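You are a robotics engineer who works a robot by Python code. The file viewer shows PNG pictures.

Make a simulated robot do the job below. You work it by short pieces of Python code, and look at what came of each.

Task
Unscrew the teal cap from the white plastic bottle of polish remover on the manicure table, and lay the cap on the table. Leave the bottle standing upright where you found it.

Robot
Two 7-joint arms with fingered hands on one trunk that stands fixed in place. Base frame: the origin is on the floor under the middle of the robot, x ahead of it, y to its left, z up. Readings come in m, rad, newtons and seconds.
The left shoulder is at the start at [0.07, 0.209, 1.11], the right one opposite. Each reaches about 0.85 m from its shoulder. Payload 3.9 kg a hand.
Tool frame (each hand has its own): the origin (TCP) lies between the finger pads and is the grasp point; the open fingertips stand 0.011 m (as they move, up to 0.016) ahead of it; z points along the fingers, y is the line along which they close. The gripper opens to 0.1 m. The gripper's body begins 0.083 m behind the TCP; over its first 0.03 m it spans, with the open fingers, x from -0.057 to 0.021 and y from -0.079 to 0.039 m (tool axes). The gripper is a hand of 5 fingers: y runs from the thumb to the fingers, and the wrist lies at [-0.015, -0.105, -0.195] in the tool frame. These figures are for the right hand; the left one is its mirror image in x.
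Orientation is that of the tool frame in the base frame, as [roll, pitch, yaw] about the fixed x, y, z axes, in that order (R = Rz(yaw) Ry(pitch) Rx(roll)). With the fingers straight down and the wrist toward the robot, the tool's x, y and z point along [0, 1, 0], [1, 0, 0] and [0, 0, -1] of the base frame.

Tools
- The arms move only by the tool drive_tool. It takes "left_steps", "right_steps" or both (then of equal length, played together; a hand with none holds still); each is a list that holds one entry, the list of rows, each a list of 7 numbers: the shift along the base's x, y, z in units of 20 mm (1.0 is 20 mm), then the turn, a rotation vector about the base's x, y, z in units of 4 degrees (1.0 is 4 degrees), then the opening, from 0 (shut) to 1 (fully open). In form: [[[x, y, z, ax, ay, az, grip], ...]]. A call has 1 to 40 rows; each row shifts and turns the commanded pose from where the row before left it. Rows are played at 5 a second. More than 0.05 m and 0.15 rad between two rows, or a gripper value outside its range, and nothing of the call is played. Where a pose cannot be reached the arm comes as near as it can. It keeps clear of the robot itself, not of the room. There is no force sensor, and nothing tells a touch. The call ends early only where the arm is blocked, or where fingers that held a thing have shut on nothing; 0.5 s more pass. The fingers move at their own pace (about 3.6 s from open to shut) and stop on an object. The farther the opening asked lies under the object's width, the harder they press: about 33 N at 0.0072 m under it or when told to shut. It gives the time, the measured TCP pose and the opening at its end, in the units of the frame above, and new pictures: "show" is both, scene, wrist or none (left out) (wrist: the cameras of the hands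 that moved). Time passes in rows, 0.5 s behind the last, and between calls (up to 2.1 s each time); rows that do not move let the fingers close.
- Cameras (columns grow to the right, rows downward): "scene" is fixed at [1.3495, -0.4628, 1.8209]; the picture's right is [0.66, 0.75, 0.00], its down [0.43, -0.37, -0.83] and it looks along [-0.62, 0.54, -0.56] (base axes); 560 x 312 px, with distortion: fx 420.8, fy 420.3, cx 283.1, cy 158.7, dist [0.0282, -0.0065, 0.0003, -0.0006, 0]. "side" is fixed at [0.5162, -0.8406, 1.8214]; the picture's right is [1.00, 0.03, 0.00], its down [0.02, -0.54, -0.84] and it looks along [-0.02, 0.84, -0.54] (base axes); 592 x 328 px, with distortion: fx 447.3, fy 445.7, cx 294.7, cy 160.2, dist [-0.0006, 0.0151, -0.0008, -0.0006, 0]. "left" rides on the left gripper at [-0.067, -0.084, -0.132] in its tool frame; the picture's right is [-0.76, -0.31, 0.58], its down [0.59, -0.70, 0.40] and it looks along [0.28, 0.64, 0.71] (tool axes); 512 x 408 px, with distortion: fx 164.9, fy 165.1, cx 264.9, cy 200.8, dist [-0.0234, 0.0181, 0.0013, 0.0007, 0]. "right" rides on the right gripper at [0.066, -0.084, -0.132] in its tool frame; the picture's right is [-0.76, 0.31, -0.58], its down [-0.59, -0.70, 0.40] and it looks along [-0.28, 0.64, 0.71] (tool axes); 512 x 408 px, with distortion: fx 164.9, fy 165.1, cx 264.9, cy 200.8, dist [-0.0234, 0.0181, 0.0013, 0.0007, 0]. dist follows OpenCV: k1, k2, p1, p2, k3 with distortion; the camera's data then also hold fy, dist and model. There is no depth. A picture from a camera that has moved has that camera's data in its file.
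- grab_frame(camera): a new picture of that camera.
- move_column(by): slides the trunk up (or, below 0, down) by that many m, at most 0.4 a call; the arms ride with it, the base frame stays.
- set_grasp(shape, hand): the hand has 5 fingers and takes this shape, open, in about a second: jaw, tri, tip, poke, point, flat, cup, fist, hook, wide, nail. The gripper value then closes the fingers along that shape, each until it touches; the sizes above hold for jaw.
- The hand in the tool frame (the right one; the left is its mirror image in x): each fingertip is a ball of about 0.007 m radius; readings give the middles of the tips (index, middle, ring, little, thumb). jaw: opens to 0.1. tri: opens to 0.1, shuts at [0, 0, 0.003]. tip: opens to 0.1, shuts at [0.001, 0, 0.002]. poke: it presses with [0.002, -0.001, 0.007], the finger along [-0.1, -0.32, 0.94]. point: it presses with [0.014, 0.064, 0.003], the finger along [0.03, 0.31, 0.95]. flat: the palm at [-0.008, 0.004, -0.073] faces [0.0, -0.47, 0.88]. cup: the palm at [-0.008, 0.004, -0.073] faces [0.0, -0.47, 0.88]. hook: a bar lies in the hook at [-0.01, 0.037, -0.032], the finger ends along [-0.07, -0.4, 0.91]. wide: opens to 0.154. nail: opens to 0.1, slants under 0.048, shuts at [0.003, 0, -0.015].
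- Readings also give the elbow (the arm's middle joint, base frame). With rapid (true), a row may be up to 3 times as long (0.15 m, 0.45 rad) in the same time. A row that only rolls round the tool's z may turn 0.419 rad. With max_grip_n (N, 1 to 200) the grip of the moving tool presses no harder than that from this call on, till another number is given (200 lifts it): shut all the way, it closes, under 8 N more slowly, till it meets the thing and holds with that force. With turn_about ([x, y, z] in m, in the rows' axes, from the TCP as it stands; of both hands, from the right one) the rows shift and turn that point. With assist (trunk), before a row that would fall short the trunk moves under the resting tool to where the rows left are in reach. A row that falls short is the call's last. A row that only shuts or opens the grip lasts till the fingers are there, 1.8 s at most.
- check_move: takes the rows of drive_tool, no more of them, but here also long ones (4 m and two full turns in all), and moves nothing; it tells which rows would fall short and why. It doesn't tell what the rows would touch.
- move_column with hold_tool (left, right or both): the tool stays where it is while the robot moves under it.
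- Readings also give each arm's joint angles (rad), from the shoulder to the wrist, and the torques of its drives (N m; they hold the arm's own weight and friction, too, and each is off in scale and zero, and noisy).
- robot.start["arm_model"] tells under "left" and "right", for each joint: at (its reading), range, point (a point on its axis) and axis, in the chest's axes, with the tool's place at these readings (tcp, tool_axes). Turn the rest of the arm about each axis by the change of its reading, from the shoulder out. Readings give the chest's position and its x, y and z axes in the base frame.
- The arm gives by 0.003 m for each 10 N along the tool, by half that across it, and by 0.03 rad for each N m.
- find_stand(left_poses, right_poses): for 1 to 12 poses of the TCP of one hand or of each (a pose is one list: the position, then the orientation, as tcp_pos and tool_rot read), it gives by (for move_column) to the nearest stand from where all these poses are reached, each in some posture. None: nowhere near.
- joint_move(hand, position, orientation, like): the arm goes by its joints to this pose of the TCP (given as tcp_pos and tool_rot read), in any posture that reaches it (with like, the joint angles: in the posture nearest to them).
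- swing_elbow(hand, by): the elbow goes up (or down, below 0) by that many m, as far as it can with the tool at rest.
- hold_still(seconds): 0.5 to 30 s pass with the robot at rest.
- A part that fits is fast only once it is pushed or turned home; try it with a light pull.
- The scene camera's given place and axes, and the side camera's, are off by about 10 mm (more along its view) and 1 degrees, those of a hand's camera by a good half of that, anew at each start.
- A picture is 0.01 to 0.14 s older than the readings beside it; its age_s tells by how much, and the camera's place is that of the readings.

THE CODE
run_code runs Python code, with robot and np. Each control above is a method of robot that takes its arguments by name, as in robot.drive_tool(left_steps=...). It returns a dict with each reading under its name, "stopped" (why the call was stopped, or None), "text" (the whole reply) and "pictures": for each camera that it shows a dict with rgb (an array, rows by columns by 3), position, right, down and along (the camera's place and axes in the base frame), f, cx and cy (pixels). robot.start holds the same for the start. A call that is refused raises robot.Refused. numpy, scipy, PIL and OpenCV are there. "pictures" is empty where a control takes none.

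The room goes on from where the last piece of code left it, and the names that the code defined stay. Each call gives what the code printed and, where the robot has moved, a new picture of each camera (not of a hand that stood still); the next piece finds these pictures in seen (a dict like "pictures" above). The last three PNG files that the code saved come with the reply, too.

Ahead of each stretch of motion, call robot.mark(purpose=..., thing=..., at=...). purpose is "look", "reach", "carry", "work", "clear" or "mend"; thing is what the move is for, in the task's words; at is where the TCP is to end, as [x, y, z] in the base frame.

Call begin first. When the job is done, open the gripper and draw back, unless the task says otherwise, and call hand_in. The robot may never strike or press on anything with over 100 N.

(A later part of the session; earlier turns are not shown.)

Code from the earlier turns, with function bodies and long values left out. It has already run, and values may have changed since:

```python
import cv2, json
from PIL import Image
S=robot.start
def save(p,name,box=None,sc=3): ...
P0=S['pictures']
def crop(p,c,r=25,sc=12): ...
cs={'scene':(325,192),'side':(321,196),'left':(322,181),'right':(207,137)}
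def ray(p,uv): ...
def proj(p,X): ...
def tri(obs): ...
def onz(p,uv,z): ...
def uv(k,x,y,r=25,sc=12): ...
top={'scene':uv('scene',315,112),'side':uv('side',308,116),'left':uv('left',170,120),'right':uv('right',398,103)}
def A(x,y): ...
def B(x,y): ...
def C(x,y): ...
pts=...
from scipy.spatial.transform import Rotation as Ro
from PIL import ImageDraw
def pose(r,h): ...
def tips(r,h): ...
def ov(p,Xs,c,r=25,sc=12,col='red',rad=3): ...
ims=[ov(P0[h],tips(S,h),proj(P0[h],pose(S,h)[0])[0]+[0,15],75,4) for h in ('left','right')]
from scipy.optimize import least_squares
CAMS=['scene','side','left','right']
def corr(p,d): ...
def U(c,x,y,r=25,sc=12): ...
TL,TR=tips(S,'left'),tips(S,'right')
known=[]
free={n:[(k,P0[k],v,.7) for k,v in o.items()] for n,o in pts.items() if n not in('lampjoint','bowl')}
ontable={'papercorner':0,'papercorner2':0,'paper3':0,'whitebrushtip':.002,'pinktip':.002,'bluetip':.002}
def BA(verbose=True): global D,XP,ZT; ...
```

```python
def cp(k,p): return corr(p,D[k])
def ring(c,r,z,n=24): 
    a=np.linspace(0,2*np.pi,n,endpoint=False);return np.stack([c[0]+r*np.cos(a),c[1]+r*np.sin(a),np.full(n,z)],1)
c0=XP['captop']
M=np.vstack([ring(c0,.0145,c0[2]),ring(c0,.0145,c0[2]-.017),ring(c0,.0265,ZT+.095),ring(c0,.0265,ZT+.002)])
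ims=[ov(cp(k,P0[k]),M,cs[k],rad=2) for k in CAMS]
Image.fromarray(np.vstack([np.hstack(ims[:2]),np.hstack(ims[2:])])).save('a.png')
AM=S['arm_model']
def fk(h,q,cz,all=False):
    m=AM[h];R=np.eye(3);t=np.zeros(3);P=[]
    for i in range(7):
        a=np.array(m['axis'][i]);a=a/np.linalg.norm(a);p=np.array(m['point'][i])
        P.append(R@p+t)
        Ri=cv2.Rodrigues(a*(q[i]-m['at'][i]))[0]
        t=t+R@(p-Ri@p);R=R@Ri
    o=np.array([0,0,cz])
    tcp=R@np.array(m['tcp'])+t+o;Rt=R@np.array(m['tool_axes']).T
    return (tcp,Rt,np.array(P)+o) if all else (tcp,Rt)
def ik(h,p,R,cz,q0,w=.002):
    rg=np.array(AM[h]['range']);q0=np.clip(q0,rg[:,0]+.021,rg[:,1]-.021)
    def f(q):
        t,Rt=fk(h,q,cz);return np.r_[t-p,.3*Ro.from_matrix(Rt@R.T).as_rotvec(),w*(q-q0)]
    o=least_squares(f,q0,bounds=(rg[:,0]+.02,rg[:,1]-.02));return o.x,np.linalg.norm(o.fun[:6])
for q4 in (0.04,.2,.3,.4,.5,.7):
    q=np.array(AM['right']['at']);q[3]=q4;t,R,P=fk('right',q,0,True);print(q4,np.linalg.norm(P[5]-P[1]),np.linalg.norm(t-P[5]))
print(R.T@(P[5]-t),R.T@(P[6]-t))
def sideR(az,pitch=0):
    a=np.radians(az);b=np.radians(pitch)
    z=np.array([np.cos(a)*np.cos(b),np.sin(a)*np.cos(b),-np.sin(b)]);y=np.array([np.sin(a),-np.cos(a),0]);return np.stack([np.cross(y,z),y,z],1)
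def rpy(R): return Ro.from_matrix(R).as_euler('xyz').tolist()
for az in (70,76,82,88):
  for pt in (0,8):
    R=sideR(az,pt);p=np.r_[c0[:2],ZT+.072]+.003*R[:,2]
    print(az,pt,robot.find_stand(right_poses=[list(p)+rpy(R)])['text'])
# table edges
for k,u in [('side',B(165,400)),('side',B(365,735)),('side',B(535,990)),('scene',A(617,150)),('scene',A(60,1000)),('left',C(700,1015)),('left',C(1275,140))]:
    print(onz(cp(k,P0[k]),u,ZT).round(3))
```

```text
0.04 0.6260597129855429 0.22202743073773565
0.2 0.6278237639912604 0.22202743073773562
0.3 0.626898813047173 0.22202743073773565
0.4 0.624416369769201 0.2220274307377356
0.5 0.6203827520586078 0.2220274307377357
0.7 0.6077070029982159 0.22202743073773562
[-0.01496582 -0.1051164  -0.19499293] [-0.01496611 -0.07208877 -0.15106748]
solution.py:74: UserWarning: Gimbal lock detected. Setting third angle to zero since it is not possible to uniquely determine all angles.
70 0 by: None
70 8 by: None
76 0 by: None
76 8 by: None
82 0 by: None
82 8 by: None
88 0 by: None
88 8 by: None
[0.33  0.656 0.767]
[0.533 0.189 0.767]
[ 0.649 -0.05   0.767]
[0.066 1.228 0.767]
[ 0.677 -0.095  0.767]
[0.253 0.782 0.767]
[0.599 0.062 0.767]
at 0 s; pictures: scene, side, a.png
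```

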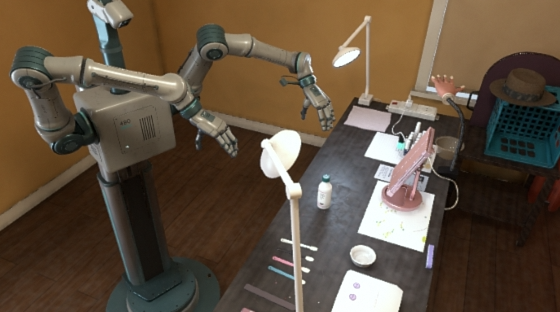

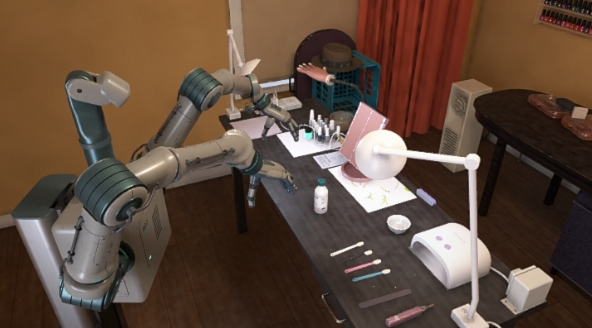

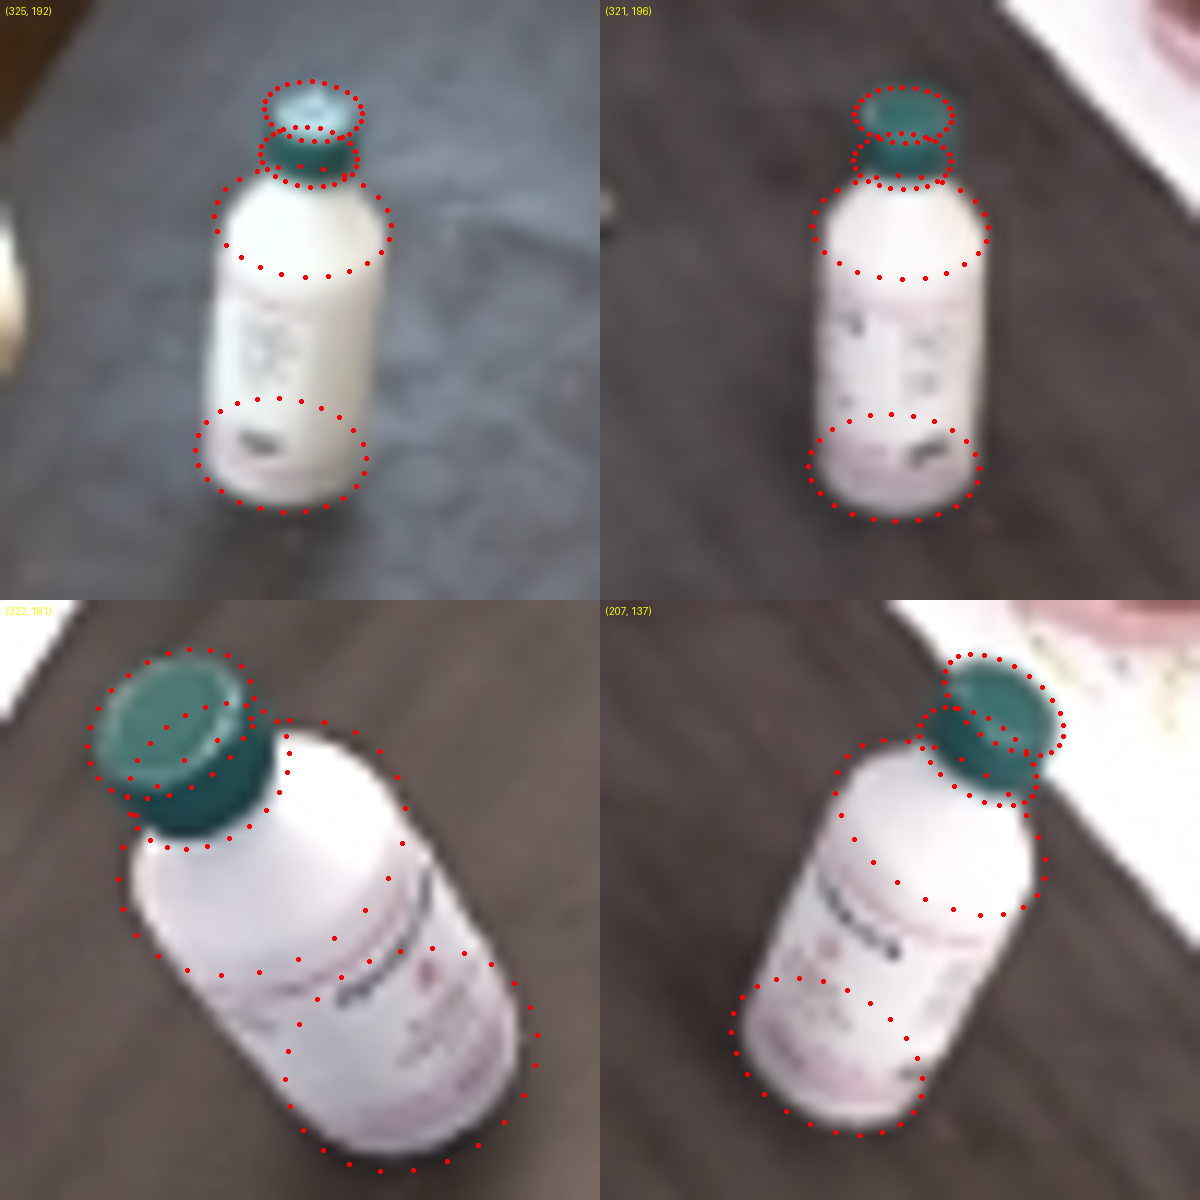

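```python
import warnings;warnings.filterwarnings('ignore')
np.set_printoptions(precision=4,suppress=True,linewidth=160)
def sideL(az,pitch=0):
    a=np.radians(az);b=np.radians(pitch)
    z=np.array([np.cos(a)*np.cos(b),np.sin(a)*np.cos(b),-np.sin(b)]);y=np.array([-np.sin(a),np.cos(a),0]);return np.stack([np.cross(y,z),y,z],1)
def down(yaw): return Ro.from_euler('xyz',[np.pi,0,np.radians(yaw)]).as_matrix()
CZ=1.1092
def track(h,q,p0,R0,p1,R1,n=12,cz=CZ):
    rv=Ro.from_matrix(R1@R0.T).as_rotvec();out=[]
    for s in np.linspace(0,1,n+1)[1:]:
        q,e=ik(h,p0+(p1-p0)*s,Ro.from_rotvec(rv*s).as_matrix()@R0,cz,q);out.append((q,e))
    return out
qR=np.array(S['right_joint angles']);qL=np.array(S['left_joint angles'])
pR,RR=pose(S,'right');pL,RL=pose(S,'left')
for W in ([.42,.0,1.0],[.45,.08,1.0],[.42,.12,1.0],[.45,.08,.95]):
    W=np.array(W);q0,e=track('right',qR,pR,RR,W,down(110),5)[-1];print(W)
    for sg in (1,-1):
        q=q0
        for k in range(1,20):
            q1,e=ik('right',W,down(110+sg*10*k),CZ,q)
            if e>.001:break
            q=q1
        print('  yaw',110+sg*10*(k-1),q.round(2),fk('right',q,CZ,True)[2][3])
for az in (-15,-30,-45,-60):
    R=sideL(az,10);p=np.r_[c0[:2],ZT+.07]
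    o=track('left',qL,pL,RL,p-.07*R[:,2],R);o+=track('left',o[-1][0],p-.07*R[:,2],R,p,R,3)
    print(az,max(e for q,e in o).round(4),o[-1][0].round(2),fk('left',o[-1][0],CZ,True)[2][3],np.degrees(Ro.from_matrix(R@RL.T).magnitude()))
for n,u in dict(file1=B(560,902),file2=B(763,846),blue2=B(680,764),white2=B(575,653),drill=B(670,970)).items(): print(n,onz(cp('side',P0['side']),u,ZT))
print('lamp',tri([(cp(k,P0[k]),v) for k,v in pts['lampjoint'].items()]))
print('lamphead',tri([(cp('scene',P0['scene']),A(325,375)),(cp('side',P0['side']),B(643,298))]))
```

```text
[0.42 0.   1.  ]
  yaw 140 [ 2.68  0.61  0.76  2.24  1.88  0.59 -2.88] [ 0.1992 -0.3568  1.3221]
  yaw -70 [ 2.58 -0.36  0.34  1.39  2.66  2.15 -0.52] [ 0.2358 -0.099   1.3198]
[0.45 0.08 1.  ]
  yaw 140 [ 2.57  0.31  0.86  2.    1.97  0.54 -2.81] [ 0.2382 -0.2755  1.3353]
  yaw -70 [ 2.12 -0.21  0.9   0.94  1.97  2.41 -0.21] [ 0.3168 -0.1273  1.2371]
[0.42 0.12 1.  ]
  yaw 150 [ 2.49  0.28  0.98  1.98  1.99  0.56 -2.94] [ 0.2552 -0.2646  1.3247]
  yaw -70 [ 1.78 -0.16  1.54  0.94  1.22  2.66 -0.04] [ 0.344  -0.1337  1.1656]
[0.45 0.08 0.95]
  yaw 150 [ 2.4   0.34  0.86  1.99  1.93  0.46 -2.98] [ 0.2724 -0.2843  1.3021]
  yaw -70 [ 2.04 -0.2   0.88  0.98  2.03  2.24 -0.11] [ 0.3263 -0.1289  1.218 ]
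-15 0.0 [ 2.09  0.84 -0.12  1.83 -0.82  1.48  0.82] [0.2486 0.4264 1.1772] 105.14844083129307
-30 0.0 [ 2.11  0.9  -0.21  1.71 -1.16  1.35  1.06] [0.2355 0.4376 1.1737] 96.86927461432909
-45 0.0 [ 2.02  0.86 -0.26  1.51 -1.5   1.4   1.33] [0.246  0.4326 1.1621] 89.87744845569667
-60 0.0 [ 1.84  0.8  -0.27  1.24 -1.78  1.6   1.51] [0.2651 0.4215 1.1333] 84.51340692127052
file1 [0.6736 0.0251 0.7669]
file2 [0.8306 0.0797 0.7669]
blue2 [0.7811 0.1614 0.7669]
white2 [0.7115 0.2867 0.7669]
drill [ 0.7446 -0.0322  0.7669]
lamp (array([0.6862, 0.0876, 1.2609]), [array([-0.3, -1. ]), array([ 0.5, -0.2]), array([-3.3,  1.5])])
lamphead (array([0.704 , 0.1241, 1.223 ]), [array([ 0.1, -0.3]), array([0.1, 0.3])])
at 0 s; pictures: none, as the robot has not moved
```

```python
CMD={'left':[pL.copy(),RL.copy()],'right':[pR.copy(),RR.copy()]}
def ease(n):
    v=np.minimum(np.minimum(np.arange(n)+.7,np.arange(n)[::-1]+.7),max(1,min(3,n/3)));return np.cumsum(v)/v.sum()
def seg(p0,R0,p1,R1,n,g,via=None):
    rv=Ro.from_matrix(R1@R0.T).as_rotvec();out=[]
    cps=[np.array(p0)]+[np.array(v) for v in (via or [])]+[np.array(p1)]
    for s in ease(n):
        c=cps
        while len(c)>1: c=[a+(b-a)*s for a,b in zip(c,c[1:])]
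        out.append((c[0],Ro.from_rotvec(rv*s).as_matrix()@R0,g))
    return out
def rows(h,wp):
    p,R=CMD[h];o=[]
    for p1,R1,g in wp:
        o.append([*((p1-p)/.02),*(np.degrees(Ro.from_matrix(R1@R.T).as_rotvec())/4),g]);p,R=p1,R1
    return [[[round(float(v),5) for v in r] for r in o]]
LOG=[]
def brief(r,hs=('left','right')):
    print('t',r['t'],'stopped',r['stopped'],'chest',r.get('chest position'))
    for h in hs:
        print(h,r[h+'_tcp_pos'],r[h+'_tool_rot'],'gap',r[h+'_finger_gap'],'\n  q',r[h+'_joint angles'],'tau',r[h+'_joint torques'],'\n  tips',r[h+'_fingertips'])
        p,R=pose(r,h);print('  err mm',((p-CMD[h][0])*1e3).round(1),'deg',np.degrees(Ro.from_matrix(R@CMD[h][1].T).as_rotvec()).round(1))
def drive(left=None,right=None,**kw):
    a={}
    for h,w in(('left',left),('right',right)):
        if w: a[h+'_steps']=rows(h,w)
    r=robot.drive_tool(**a,**kw)
    for h,w in(('left',left),('right',right)):
        if w: CMD[h]=[w[-1][0].copy(),w[-1][1].copy()]
    LOG.append(r)
    if r['stopped']: print(r['text'])
    return r
def check(left=None,right=None):
    a={h+'_steps':rows(h,w) for h,w in(('left',left),('right',right)) if w}
    print(robot.check_move(**a)['text'])
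RG=sideL(-35,8);fw=np.array([np.cos(np.radians(-35)),np.sin(np.radians(-35)),0])
G=np.r_[c0[:2],ZT+.069]+.007*fw
PRE=G-.08*fw+[0,0,.015]
RW=sideL(-80,8);WL=np.array([.415,.11,.92])
check(left=[(PRE,RG,1),(G,RG,1),(G+[0,0,.04],RG,.5),(WL,RW,.5)]+[(WL,RW,.5)]*6,
      right=[(pR,RR,1),(pR,RR,1),(pR,down(45),1),(pR,down(-45),1)]+[(np.array([.414,.117,.98]),down(y),.4) for y in(-45,0,45,90,135)]+[(np.array([.414,.117,1.03]),down(135),.3)])
for p,y in (([.68,.075,.777],115),([.69,.08,.777],110),([.55,.27,.777],150),([.565,.24,.777],145),([.52,.33,.777],157)):
    print(p,robot.find_stand(right_poses=[p+rpy(down(y))])['text'])
```

```text
right hand would fall short: row 4, 5, 6 (row 4: the arm would meet the robot's body; short by 0.001 m and 1.03 rad; another posture of the arm reaches the last pose; with assist the robot looks for a place from which the rows are in reach)
left fingertips at the last pose, as now bent (base frame): [[0.469, 0.118, 0.926], [0.471, 0.117, 0.909], [0.471, 0.123, 0.893], [0.462, 0.145, 0.881], [0.358, 0.096, 0.92]]
right fingertips at the last pose, as now bent (base frame): [[0.449, 0.16, 1.03], [0.462, 0.15, 1.026], [0.474, 0.138, 1.03], [0.482, 0.124, 1.051], [0.373, 0.076, 1.026]]
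[0.68, 0.075, 0.777] by: -0.1
[0.69, 0.08, 0.777] by: -0.1
[0.55, 0.27, 0.777] by: -0.1
[0.565, 0.24, 0.777] by: -0.1
[0.52, 0.33, 0.777] by: None
at 0 s; pictures: scene, side
```

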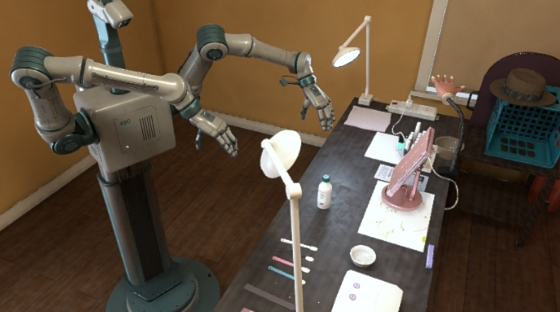

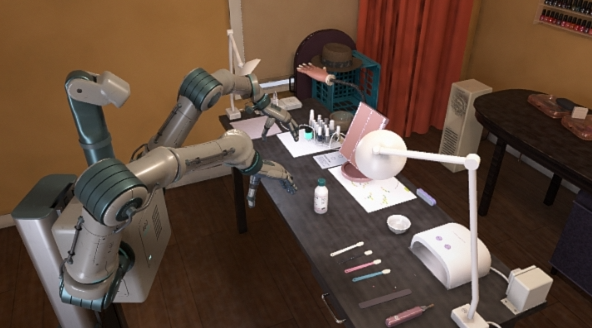

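```python
def chk(left=None,right=None):
    a={h+'_steps':rows(h,w) for h,w in(('left',left),('right',right)) if w}
    return ' | '.join(l for l in robot.check_move(**a)['text'].split('\n') if 'fingertips' not in l)
for W in ([.415,.117,.98],[.415,.05,.98],[.415,.117,.93],[.45,.1,.93],[.45,.15,.93],[.5,.15,.93]):
    W=np.array(W);ys=[129,90,45,30,15,0,-15,-30,-45]
    print(W,chk(right=[(W,down(y),.4) for y in ys]))
    print('   ',chk(right=[(W,down(y),.4) for y in (129,135,140,145,150,155,160,165)]))
for p,y in (([.68,.075,.777],115),([.55,.27,.777],150),([.565,.24,.777],145),([.66,.075,.777],115)):
    p=np.array(p);print(p,chk(right=[(np.array([.415,.117,1.]),down(135),.3),(p+[0,0,.08],down(y),.3),(p,down(y),.3)]))
```

```text
[0.415 0.117 0.98 ] every row is in reach
    right hand would fall short: row 8 (row 8: joint 7 at its end (1 is at the shoulder); short by 0.001 m and 0.14 rad; another posture of the arm reaches the last pose; with assist the robot looks for a place from which the rows are in reach)
[0.415 0.05  0.98 ] every row is in reach
    right hand would fall short: row 7, 8 (row 7: joint 7 at its end (1 is at the shoulder); short by 0.0 m and 0.122 rad; another posture of the arm reaches the last pose; with assist the robot looks for a place from which the rows are in reach)
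[0.415 0.117 0.93 ] every row is in reach
    right hand would fall short: row 8 (row 8: joint 7 at its end (1 is at the shoulder); short by 0.002 m and 0.07 rad; another posture of the arm reaches the last pose; with assist the robot looks for a place from which the rows are in reach)
[0.45 0.1  0.93] every row is in reach
    right hand would fall short: row 7, 8 (row 7: joint 7 at its end (1 is at the shoulder); short by 0.001 m and 0.087 rad; another posture of the arm reaches the last pose; with assist the robot looks for a place from which the rows are in reach)
[0.45 0.15 0.93] right hand would fall short: row 6, 7, 8, 9 (row 6: the arm would meet the robot's body; short by 0.001 m and 0.209 rad; no clear posture reaches the last pose from here; it does with the tool turned by [0.192, -0.192, 0.0] rad about the base axes; with assist the robot looks for a place from which the rows are in reach)
    right hand would fall short: row 8 (row 8: joint 7 at its end (1 is at the shoulder); short by 0.001 m and 0.14 rad; another posture of the arm reaches the last pose; with assist the robot looks for a place from which the rows are in reach)
[0.5  0.15 0.93] right hand would fall short: row 5, 6, 7, 8, 9 (row 5: the arm would meet the robot's body; short by 0.0 m and 0.14 rad; no clear posture reaches the last pose from here; it does with the tool turned by [0.367, -0.367, 0.0] rad about the base axes; with assist the robot looks for a place from which the rows are in reach)
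    right hand would fall short: row 6, 7, 8 (row 6: joint 7 at its end (1 is at the shoulder); short by 0.0 m and 0.07 rad; another posture of the arm reaches the last pose; with assist the robot looks for a place from which the rows are in reach)
[0.68  0.075 0.777] every row is in reach
[0.55  0.27  0.777] right hand would fall short: row 2, 3 (row 2: joint 7 at its end (1 is at the shoulder); short by 0.035 m and 0.035 rad; another posture of the arm reaches the last pose; with assist the robot looks for a place from which the rows are in reach)
[0.565 0.24  0.777] right hand would fall short: row 2, 3 (row 2: joint 7 at its end (1 is at the shoulder); short by 0.012 m and 0.017 rad; another posture of the arm reaches the last pose; with assist the robot looks for a place from which the rows are in reach)
[0.66  0.075 0.777] every row is in reach
at 0 s; pictures: scene, side
```

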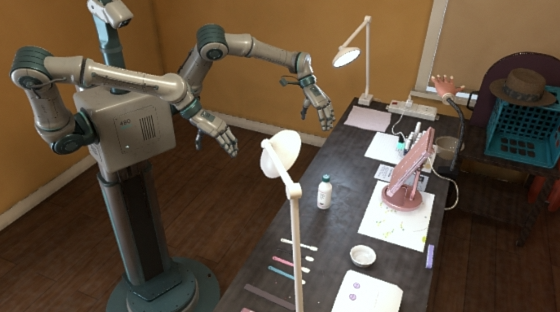

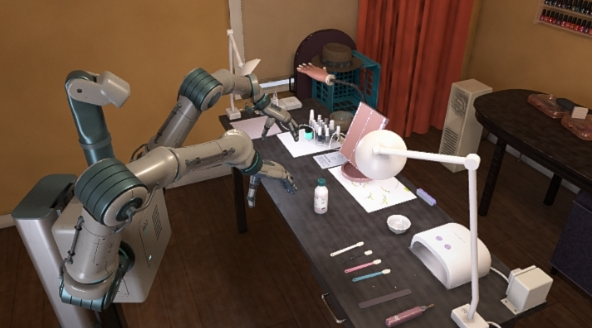

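```python
for W in ([.415,.10,.95],[.415,.07,.95],[.42,.07,.97],[.44,.07,.95]):
  for az in (-70,-85):
    W=np.array(W);RW=sideL(az,8);WL=W-[0,0,.06]+.007*RW[:,2]
    H=W+[0,0,.05]
    R_=[(pR,RR,1),(pR,RR,1),(pR,RR,1),(H+[0,0,.03],down(60),1),(H,down(-30),1)]+[(W,down(y),.4) for y in(-40,0,45,90,150)]+[(H,down(140),.3)]
    L_=[(PRE,RG,1),(G,RG,1),(G+[0,0,.04],RG,.5)];L_+=[(WL,RW,.5)]*(len(R_)-3)
    print(W,az,chk(left=L_,right=R_))
```

```text
[0.415 0.1   0.95 ] -70 every row is in reach
[0.415 0.1   0.95 ] -85 every row is in reach
[0.415 0.07  0.95 ] -70 every row is in reach
[0.415 0.07  0.95 ] -85 every row is in reach
[0.42 0.07 0.97] -70 every row is in reach
[0.42 0.07 0.97] -85 every row is in reach
[0.44 0.07 0.95] -70 every row is in reach
[0.44 0.07 0.95] -85 every row is in reach
at 0 s; pictures: scene, side
```

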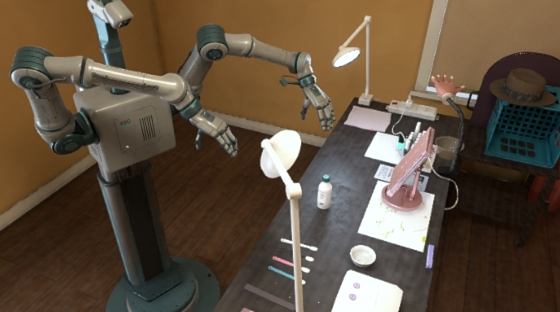

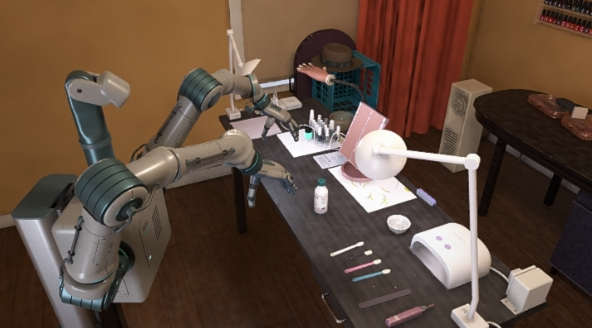

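```python
robot.mark(purpose='reach',thing='white plastic bottle of polish remover',at=G.tolist())
wp=seg(pL,RL,PRE,RG,15,1,via=[PRE-.045*fw+[0,0,.04]])
print(chk(left=wp))
r=drive(left=wp,show='both');brief(r,['left'])
P1={k:robot.grab_frame(camera=k)['pictures'][k] for k in CAMS};S1=r
def bottle(c,zb):
    return np.vstack([ring(c,.0135,zb+.1365),ring(c,.0135,zb+.1205),ring(c,.0245,zb+.094),ring(c,.0245,zb+.002)])
Image.fromarray(ov(cp('left',P1['left']),np.vstack([bottle(c0,ZT),tips(r,'left')]),proj(cp('left',P1['left']),c0-[0,0,.06])[0],100,6,rad=2)).save('a.png')
```

```text
every row is in reach
t 3.4 stopped None chest [0.0005, -0.0001, 1.1093]
left [0.5083, 0.5036, 0.8509] [3.116, 1.427, 2.504] gap 0.1 
  q [2.255, 0.995, -0.459, 1.695, -1.484, 1.457, 1.197] tau [9.83, -8.4, 1.72, -2.66, -0.02, 0.88, -0.21] 
  tips [[-0.0065, 0.0551, 0.0], [0.0108, 0.0565, 0.0043], [0.0275, 0.0576, 0.0003], [0.0434, 0.0545, -0.0214], [0.0002, -0.0576, 0.0028]]
  err mm [-0.5  0.3 -0. ] deg [ 0.3  0.1 -0.1]
at 3 s; pictures: scene, left, side, a.png
```

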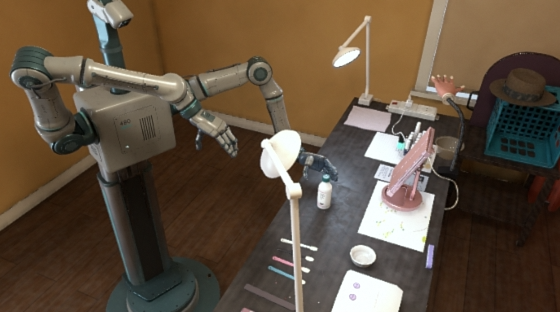

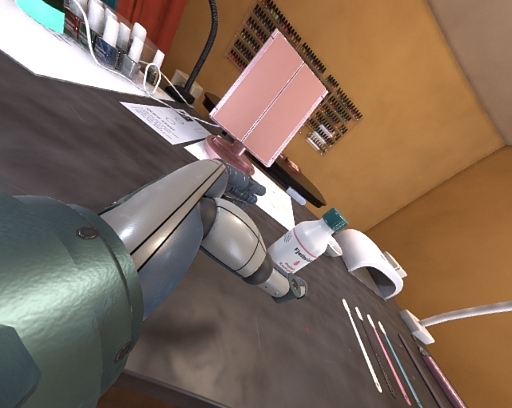

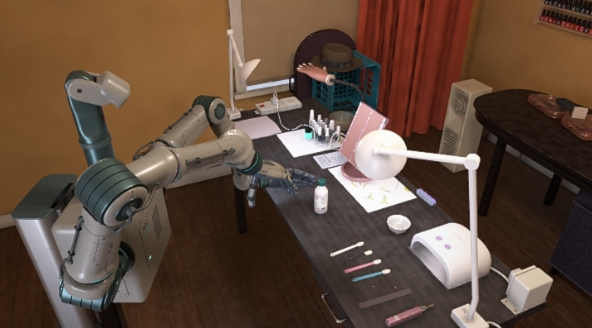

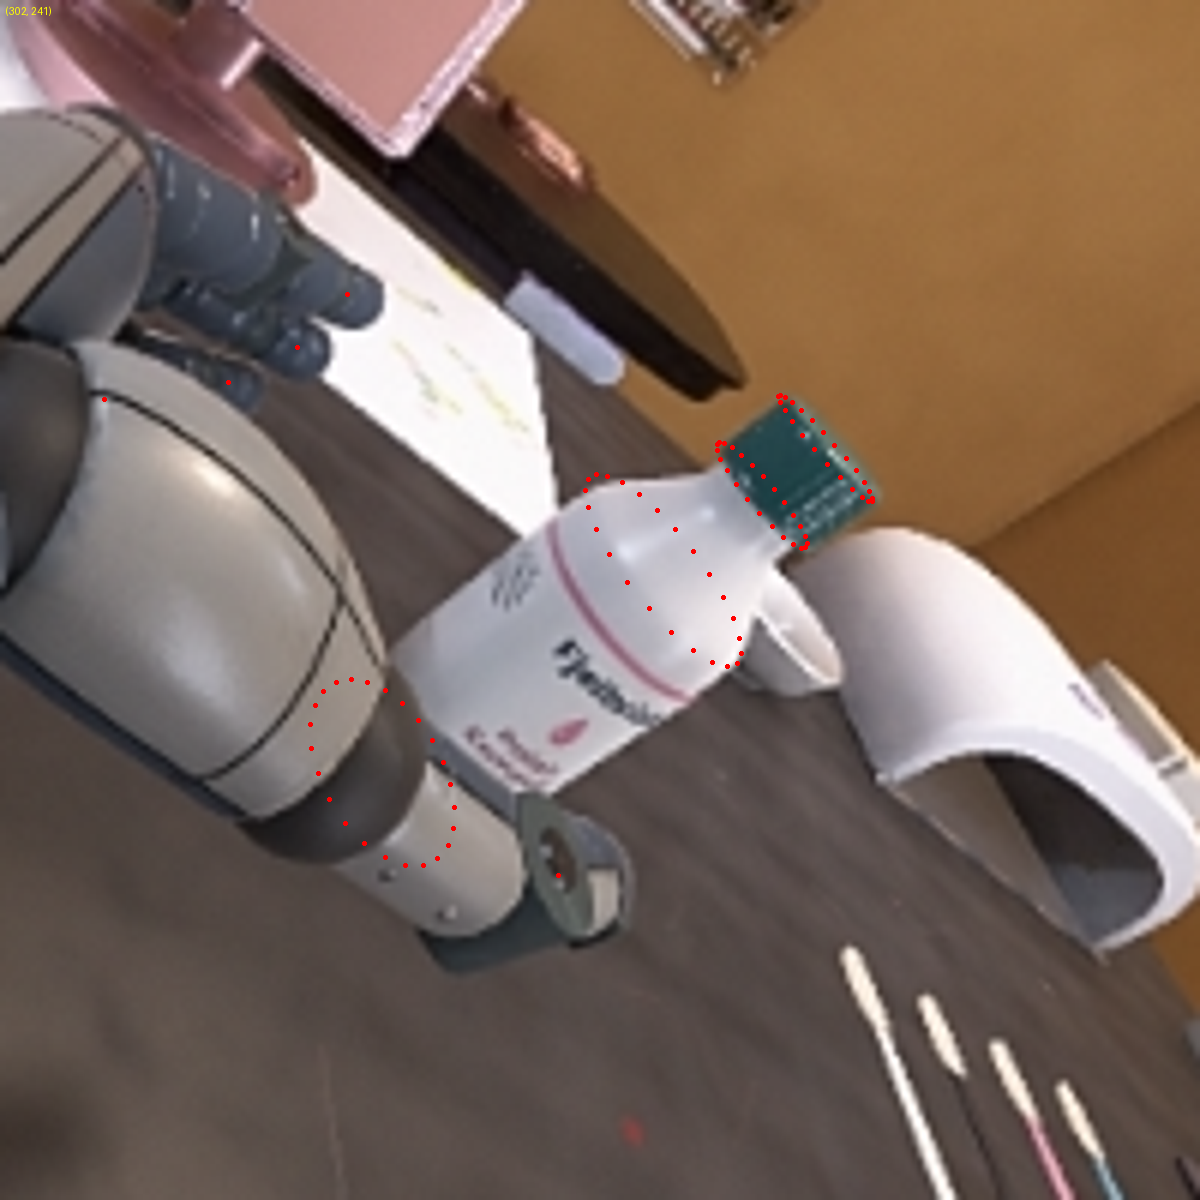

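```python
free['captop'].append(('left',P1['left'],U((302,241),833,446,100,6),.5))
Xs=[XP[n] for n in('paper3','mirrortopR','mirrortopL','whitebrushtip')]
cc=[proj(cp('left',P1['left']),X)[0].astype(int) for X in Xs];print(cc)
ims=[ov(cp('left',P1['left']),X,c,15,15) for X,c in zip(Xs,cc)]
Image.fromarray(np.vstack([np.hstack(ims[:2]),np.hstack(ims[2:])])).save('a.png')
T1=tips(S1,'left')
ims=[ov(cp(k,P1[k]),T1,proj(cp(k,P1[k]),pose(S1,'left')[0])[0],30,10,rad=2) for k in('scene','side','right')]
Image.fromarray(np.hstack(ims)).save('b.png')
```

```text
[array([29, 69]), array([323,  92]), array([276,  26]), array([375, 385])]
at 3 s; pictures: a.png, b.png
```

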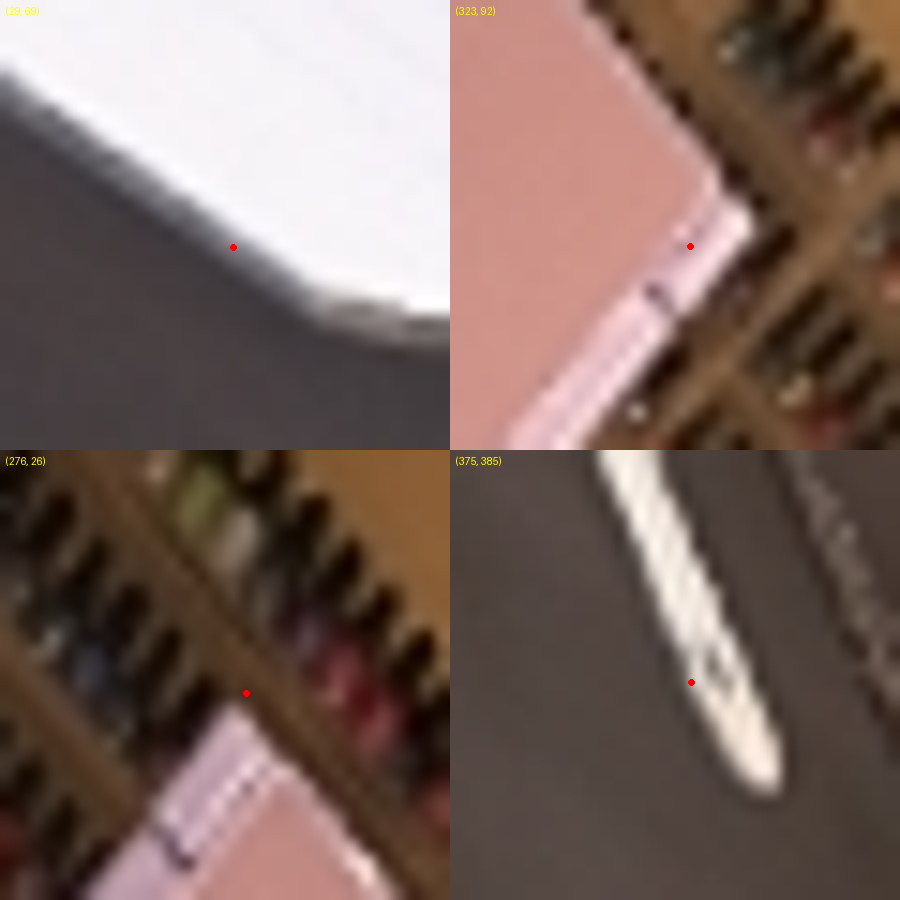

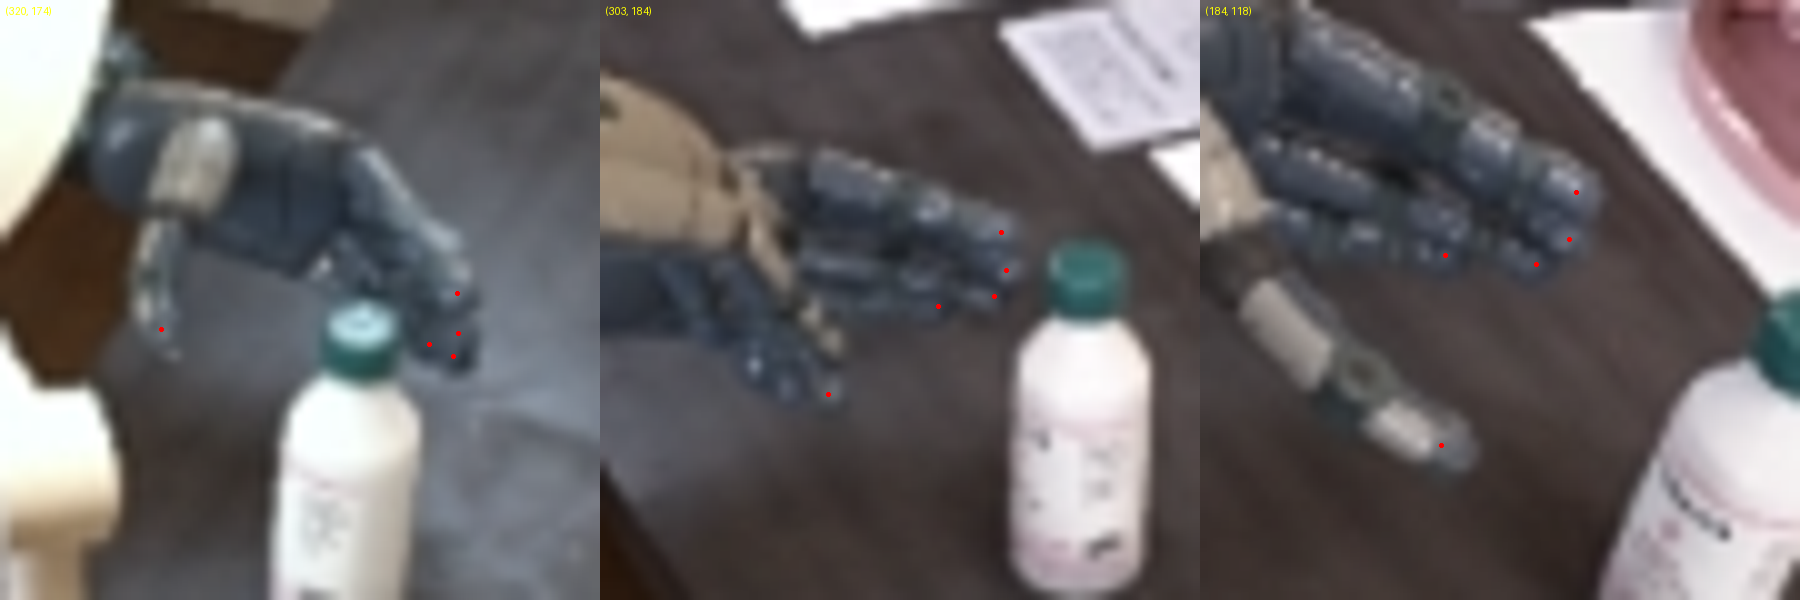

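```python
free['whitebrushtip'].append(('left',P1['left'],U((375,385),268,222,15,15),1.2))
free['paper3'].append(('left',P1['left'],U((29,69),315,305,15,15),2))
known.append(('right',P1['right'],T1[4],U((184,118),254,449,30,10),.6))
known.append(('right',P1['right'],T1[0],U((184,118),378,194,30,10),.6))
for X,u in [(T1[0],(355,298)),(T1[1],(303,352)),(T1[2],(237,387))]: known.append(('left',P1['left'],X,U((302,241),*u,100,6),.7))
BA()
c0=XP['captop'].copy()
G=np.r_[c0[:2],ZT+.069]+.005*fw
print(G)
assert np.linalg.norm(c0-[.5686,.4614,.9034])<.005
robot.mark(purpose='reach',thing='white plastic bottle of polish remover',at=G.tolist())
wp=seg(PRE,RG,G,RG,7,.8)
wp=[(p,R,g) for (p,R,_),g in zip(wp,[1,1,.95,.9,.85,.8,.72])]+[(G,RG,0)]*3
r=drive(left=wp,max_grip_n=25);brief(r,['left'])
def grab(): return {k:robot.grab_frame(camera=k)['pictures'][k] for k in CAMS}
P2=grab();S2=r
M=np.vstack([bottle(c0,c0[2]-.1365),tips(r,'left')])
Image.fromarray(ov(cp('left',P2['left']),M,proj(cp('left',P2['left']),c0-[0,0,.06])[0],100,6,rad=2)).save('a.png')
Image.fromarray(np.hstack([ov(cp(k,P2[k]),M,proj(cp(k,P2[k]),G)[0],30,10,rad=1) for k in('scene','side','right')])).save('b.png')
```

```text
known right [-1.2 -0.2]
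papercorner [0.7462 0.449  0.7681] [('sc', 0.2, -0.0), ('si', -0.2, 0.0), ('le', 0.2, 0.5), ('ri', 0.6, 0.2)]
papercorner2 [0.9426 0.5448 0.768 ] [('sc', 0.2, -0.3), ('si', 0.0, 0.0), ('le', 0.1, 0.4), ('ri', 0.3, 0.5)]
whitebrushtip [0.6003 0.2268 0.7699] [('sc', -0.2, -0.2), ('si', 0.0, 0.2), ('le', -0.1, -0.0), ('ri', 0.3, -0.2), ('le', -0.4, 0.3)]
pinktip [0.6416 0.1545 0.7695] [('sc', -0.0, -0.2), ('si', -0.1, 0.1), ('le', 0.1, 0.1), ('ri', 0.4, -0.2)]
bluetip [0.6631 0.1195 0.7695] [('sc', 0.0, 0.0), ('si', -0.0, -0.1), ('le', -0.0, -0.2), ('ri', -0.1, -0.1)]
paper3 [0.462  0.8315 0.768 ] [('sc', 0.0, 0.5), ('si', -0.1, 0.1), ('le', 0.0, -0.1), ('ri', 0.3, 0.2), ('le', -0.6, -1.4)]
lampelbow [ 0.883  -0.002   1.2847] [('sc', -0.0, 0.0), ('si', -0.0, -0.0)]
mirrortopR [0.8234 0.6663 1.0441] [('sc', -0.3, -0.3), ('si', 0.5, -0.6), ('le', 0.1, 0.2), ('ri', -0.1, 0.3)]
mirrortopL [0.7344 0.8074 1.0493] [('sc', 0.1, -0.2), ('si', -0.0, 0.1), ('ri', 0.0, 0.1)]
captop [0.5686 0.4611 0.9045] [('sc', -0.1, -0.2), ('si', -0.4, -0.2), ('le', 0.0, 0.2), ('ri', 0.8, 0.1), ('le', -0.0, 0.0)]
zt 0.7678419511355599 0.0016050618319164772 cap sd [0.0014 0.0008 0.0009]
scene [ 0.0023 -0.0012  0.0191 -0.0153  0.0202 -0.0062]
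side [-0.0015 -0.0005 -0.0047 -0.003  -0.0006  0.0091]
left [-0.0079  0.0016 -0.0067 -0.0107 -0.0029  0.0091]
right [-0.0007 -0.0027  0.0012 -0.0087  0.0117  0.0023]
[0.5727 0.4582 0.8368]
t 7.4 stopped None chest [-0.0001, 0.0006, 1.11]
left [0.5728, 0.4566, 0.8386] [3.104, 1.426, 2.492] gap 0.0333 
  q [2.065, 0.963, -0.15, 1.632, -1.318, 1.323, 1.133] tau [10.92, -5.95, 3.09, -2.38, -0.1, 0.89, -0.09] 
  tips [[-0.0062, 0.0238, 0.0037], [0.0118, 0.0231, 0.0035], [0.0274, 0.0248, -0.0006], [0.0421, 0.0203, -0.0107], [-0.0012, -0.0273, 0.0037]]
  err mm [ 0.1 -1.6  1.8] deg [ 0.4  0.1 -0.1]
at 7 s; pictures: scene, left, side, a.png, b.png
```

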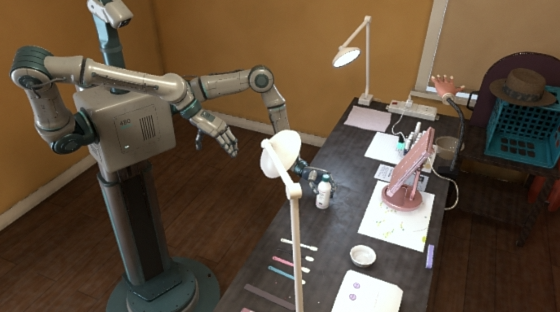

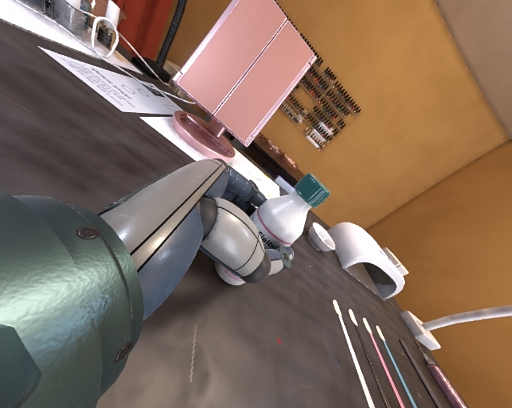

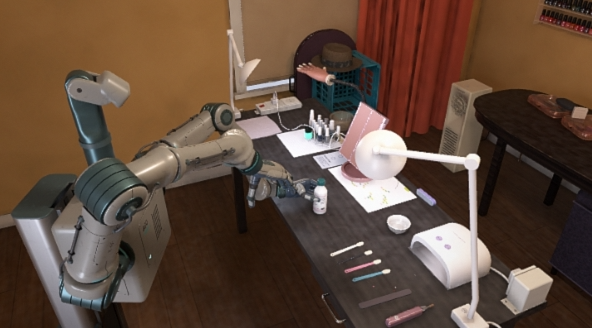

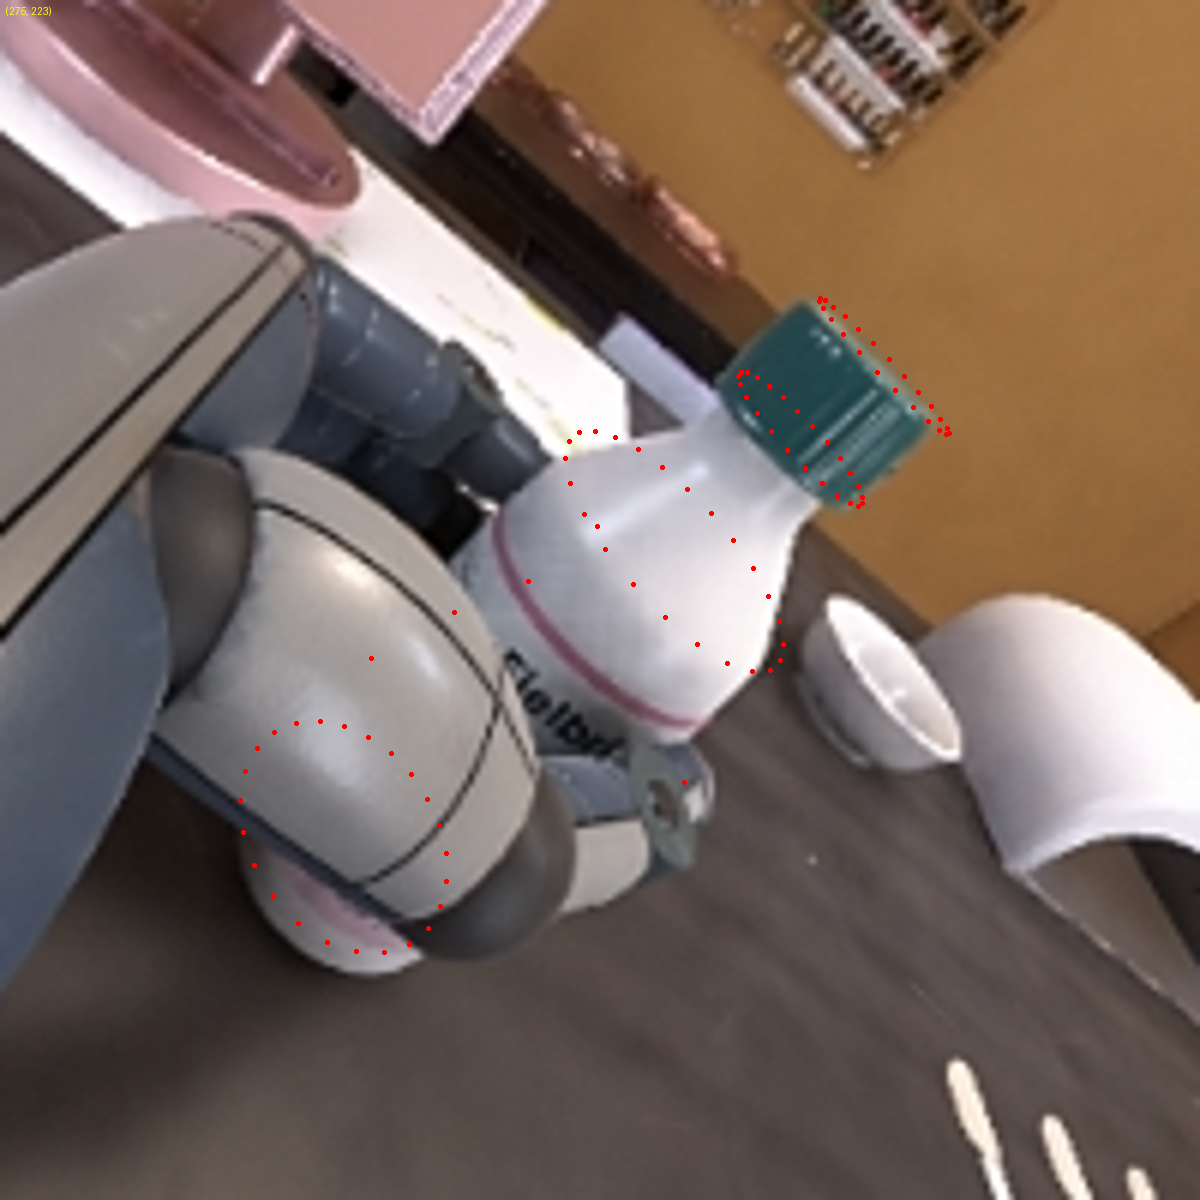

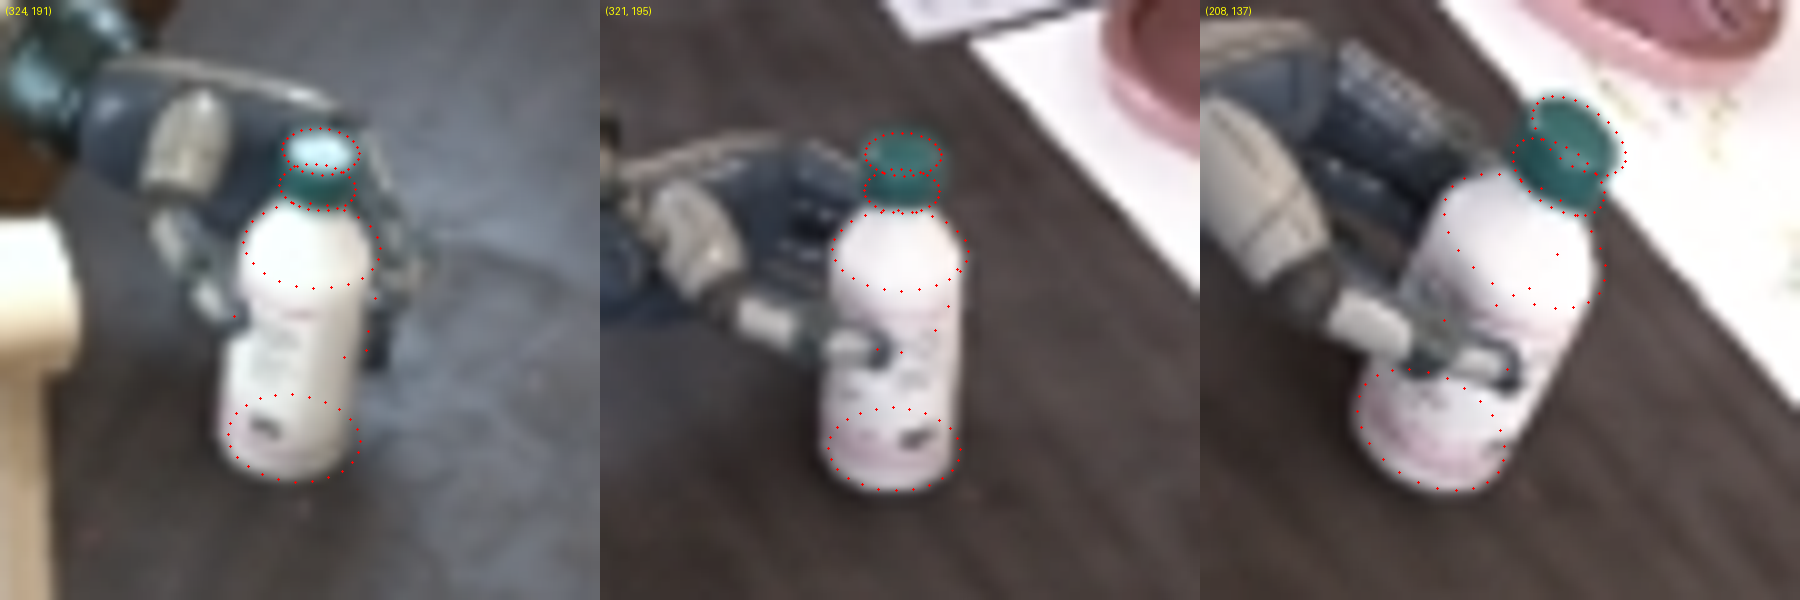

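```python
W=np.array([.42,.08,.955])
RZ=Ro.from_euler('z',-40,degrees=True).as_matrix()
RW=RZ@RG;WL=W+RZ@(G-c0)
HOV=W+[0,0,.04]
robot.mark(purpose='carry',thing='white plastic bottle of polish remover',at=WL.tolist())
r=robot.set_grasp(shape='tri',hand='right');brief(r)
n=22
wl=seg(G,RG,WL,RW,n,0,via=[G+[0,0,.06],G+[-.02,-.04,.06],WL+[.03,.08,0]])
# no turning until the bottle is off the table
ss=np.r_[0,0,0,ease(n-3)]
wl=[(p,Ro.from_euler('z',-40*s,degrees=True).as_matrix()@RG,g) for (p,_,g),s in zip(wl,ss)]
wr=seg(pR,RR,HOV,down(-30),n,.55)
print(np.abs(np.linalg.norm(np.array(rows('left',wl))[0,:,:3],axis=1)).max()*.02,np.radians(np.abs(np.array(rows('right',wr))[0,:,5]).max()*4))
t=chk(left=wl,right=wr);print(t)
if 'every row' in t:
    r=drive(left=wl,right=wr);brief(r)
    P3=grab();S3=r
    M=np.vstack([bottle(W,W[2]-.1365),tips(r,'right')])
    Image.fromarray(np.hstack([ov(cp(k,P3[k]),M,proj(cp(k,P3[k]),W-[0,0,.03])[0],90,5,rad=1.5) for k in('left','right')])).save('a.png')
    Image.fromarray(np.hstack([ov(cp(k,P3[k]),M,proj(cp(k,P3[k]),W-[0,0,.03])[0],40,10,rad=1) for k in('scene','side')])).save('b.png')
```

```text
t 8.3 stopped None chest [-0.0001, 0.0006, 1.11]
left [0.5727, 0.4566, 0.8386] [3.104, 1.426, 2.492] gap 0.0331 
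  q [2.065, 0.963, -0.15, 1.632, -1.316, 1.321, 1.133] tau [11.69, -5.96, 3.11, -2.35, -0.04, 0.81, -0.05] 
  tips [[-0.0062, 0.0238, 0.0037], [0.0118, 0.0231, 0.0035], [0.0266, 0.024, 0.0], [0.0422, 0.0211, -0.011], [-0.0012, -0.0273, 0.0037]]
  err mm [-0.  -1.6  1.8] deg [ 0.4  0.1 -0.1]
right [0.4157, 0.1192, 1.0932] [-3.14, 0.0, 2.248] gap 0.0998 
  q [2.779, 0.215, 1.0, 1.913, 2.079, 0.785, -2.663] tau [9.27, 4.63, 3.28, -6.88, -0.34, -0.46, 0.07] 
  tips [[0.0091, 0.0555, 0.0001], [-0.0091, 0.0572, 0.0041], [-0.0246, -0.0156, -0.0384], [-0.0359, -0.0129, -0.0403], [-0.0002, -0.0584, 0.0033]]
  err mm [0. 0. 0.] deg [0. 0. 0.]
0.03336793531880569 0.14286567125124786
every row is in reach
t 14.1 stopped None chest [0.0007, 0.0005, 1.1108]
left [0.4185, 0.0771, 0.8877] [3.13, 1.432, 1.817] gap 0.0323 
  q [2.108, 0.838, 0.096, 2.386, -1.497, 1.333, 0.553] tau [11.12, -2.73, 4.15, 2.33, -0.84, 0.71, -0.05] 
  tips [[-0.0058, 0.0225, 0.0039], [0.0098, 0.0231, 0.0039], [0.0283, 0.0251, -0.0001], [0.0432, 0.0207, -0.0109], [0.0005, -0.028, 0.0036]]
  err mm [-2.8  1.9  0.4] deg [-0.  -0.1 -0.2]
right [0.4207, 0.0814, 0.9948] [3.141, -0.001, -0.522] gap 0.0574 
  q [2.208, -0.267, 1.028, 1.159, 1.497, 2.524, -0.934] tau [12.79, 5.45, 3.61, -5.12, -0.01, 0.5, 0.04] 
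  tips [[0.0082, 0.0344, 0.0036], [-0.0092, 0.0352, 0.0037], [-0.0226, -0.0171, -0.0407], [-0.0334, -0.0158, -0.0482], [0.0007, -0.0345, 0.0035]]
  err mm [ 0.7  1.4 -0.2] deg [-0.1 -0.   0.1]
at 14 s; pictures: scene, right, left, side, a.png, b.png
```

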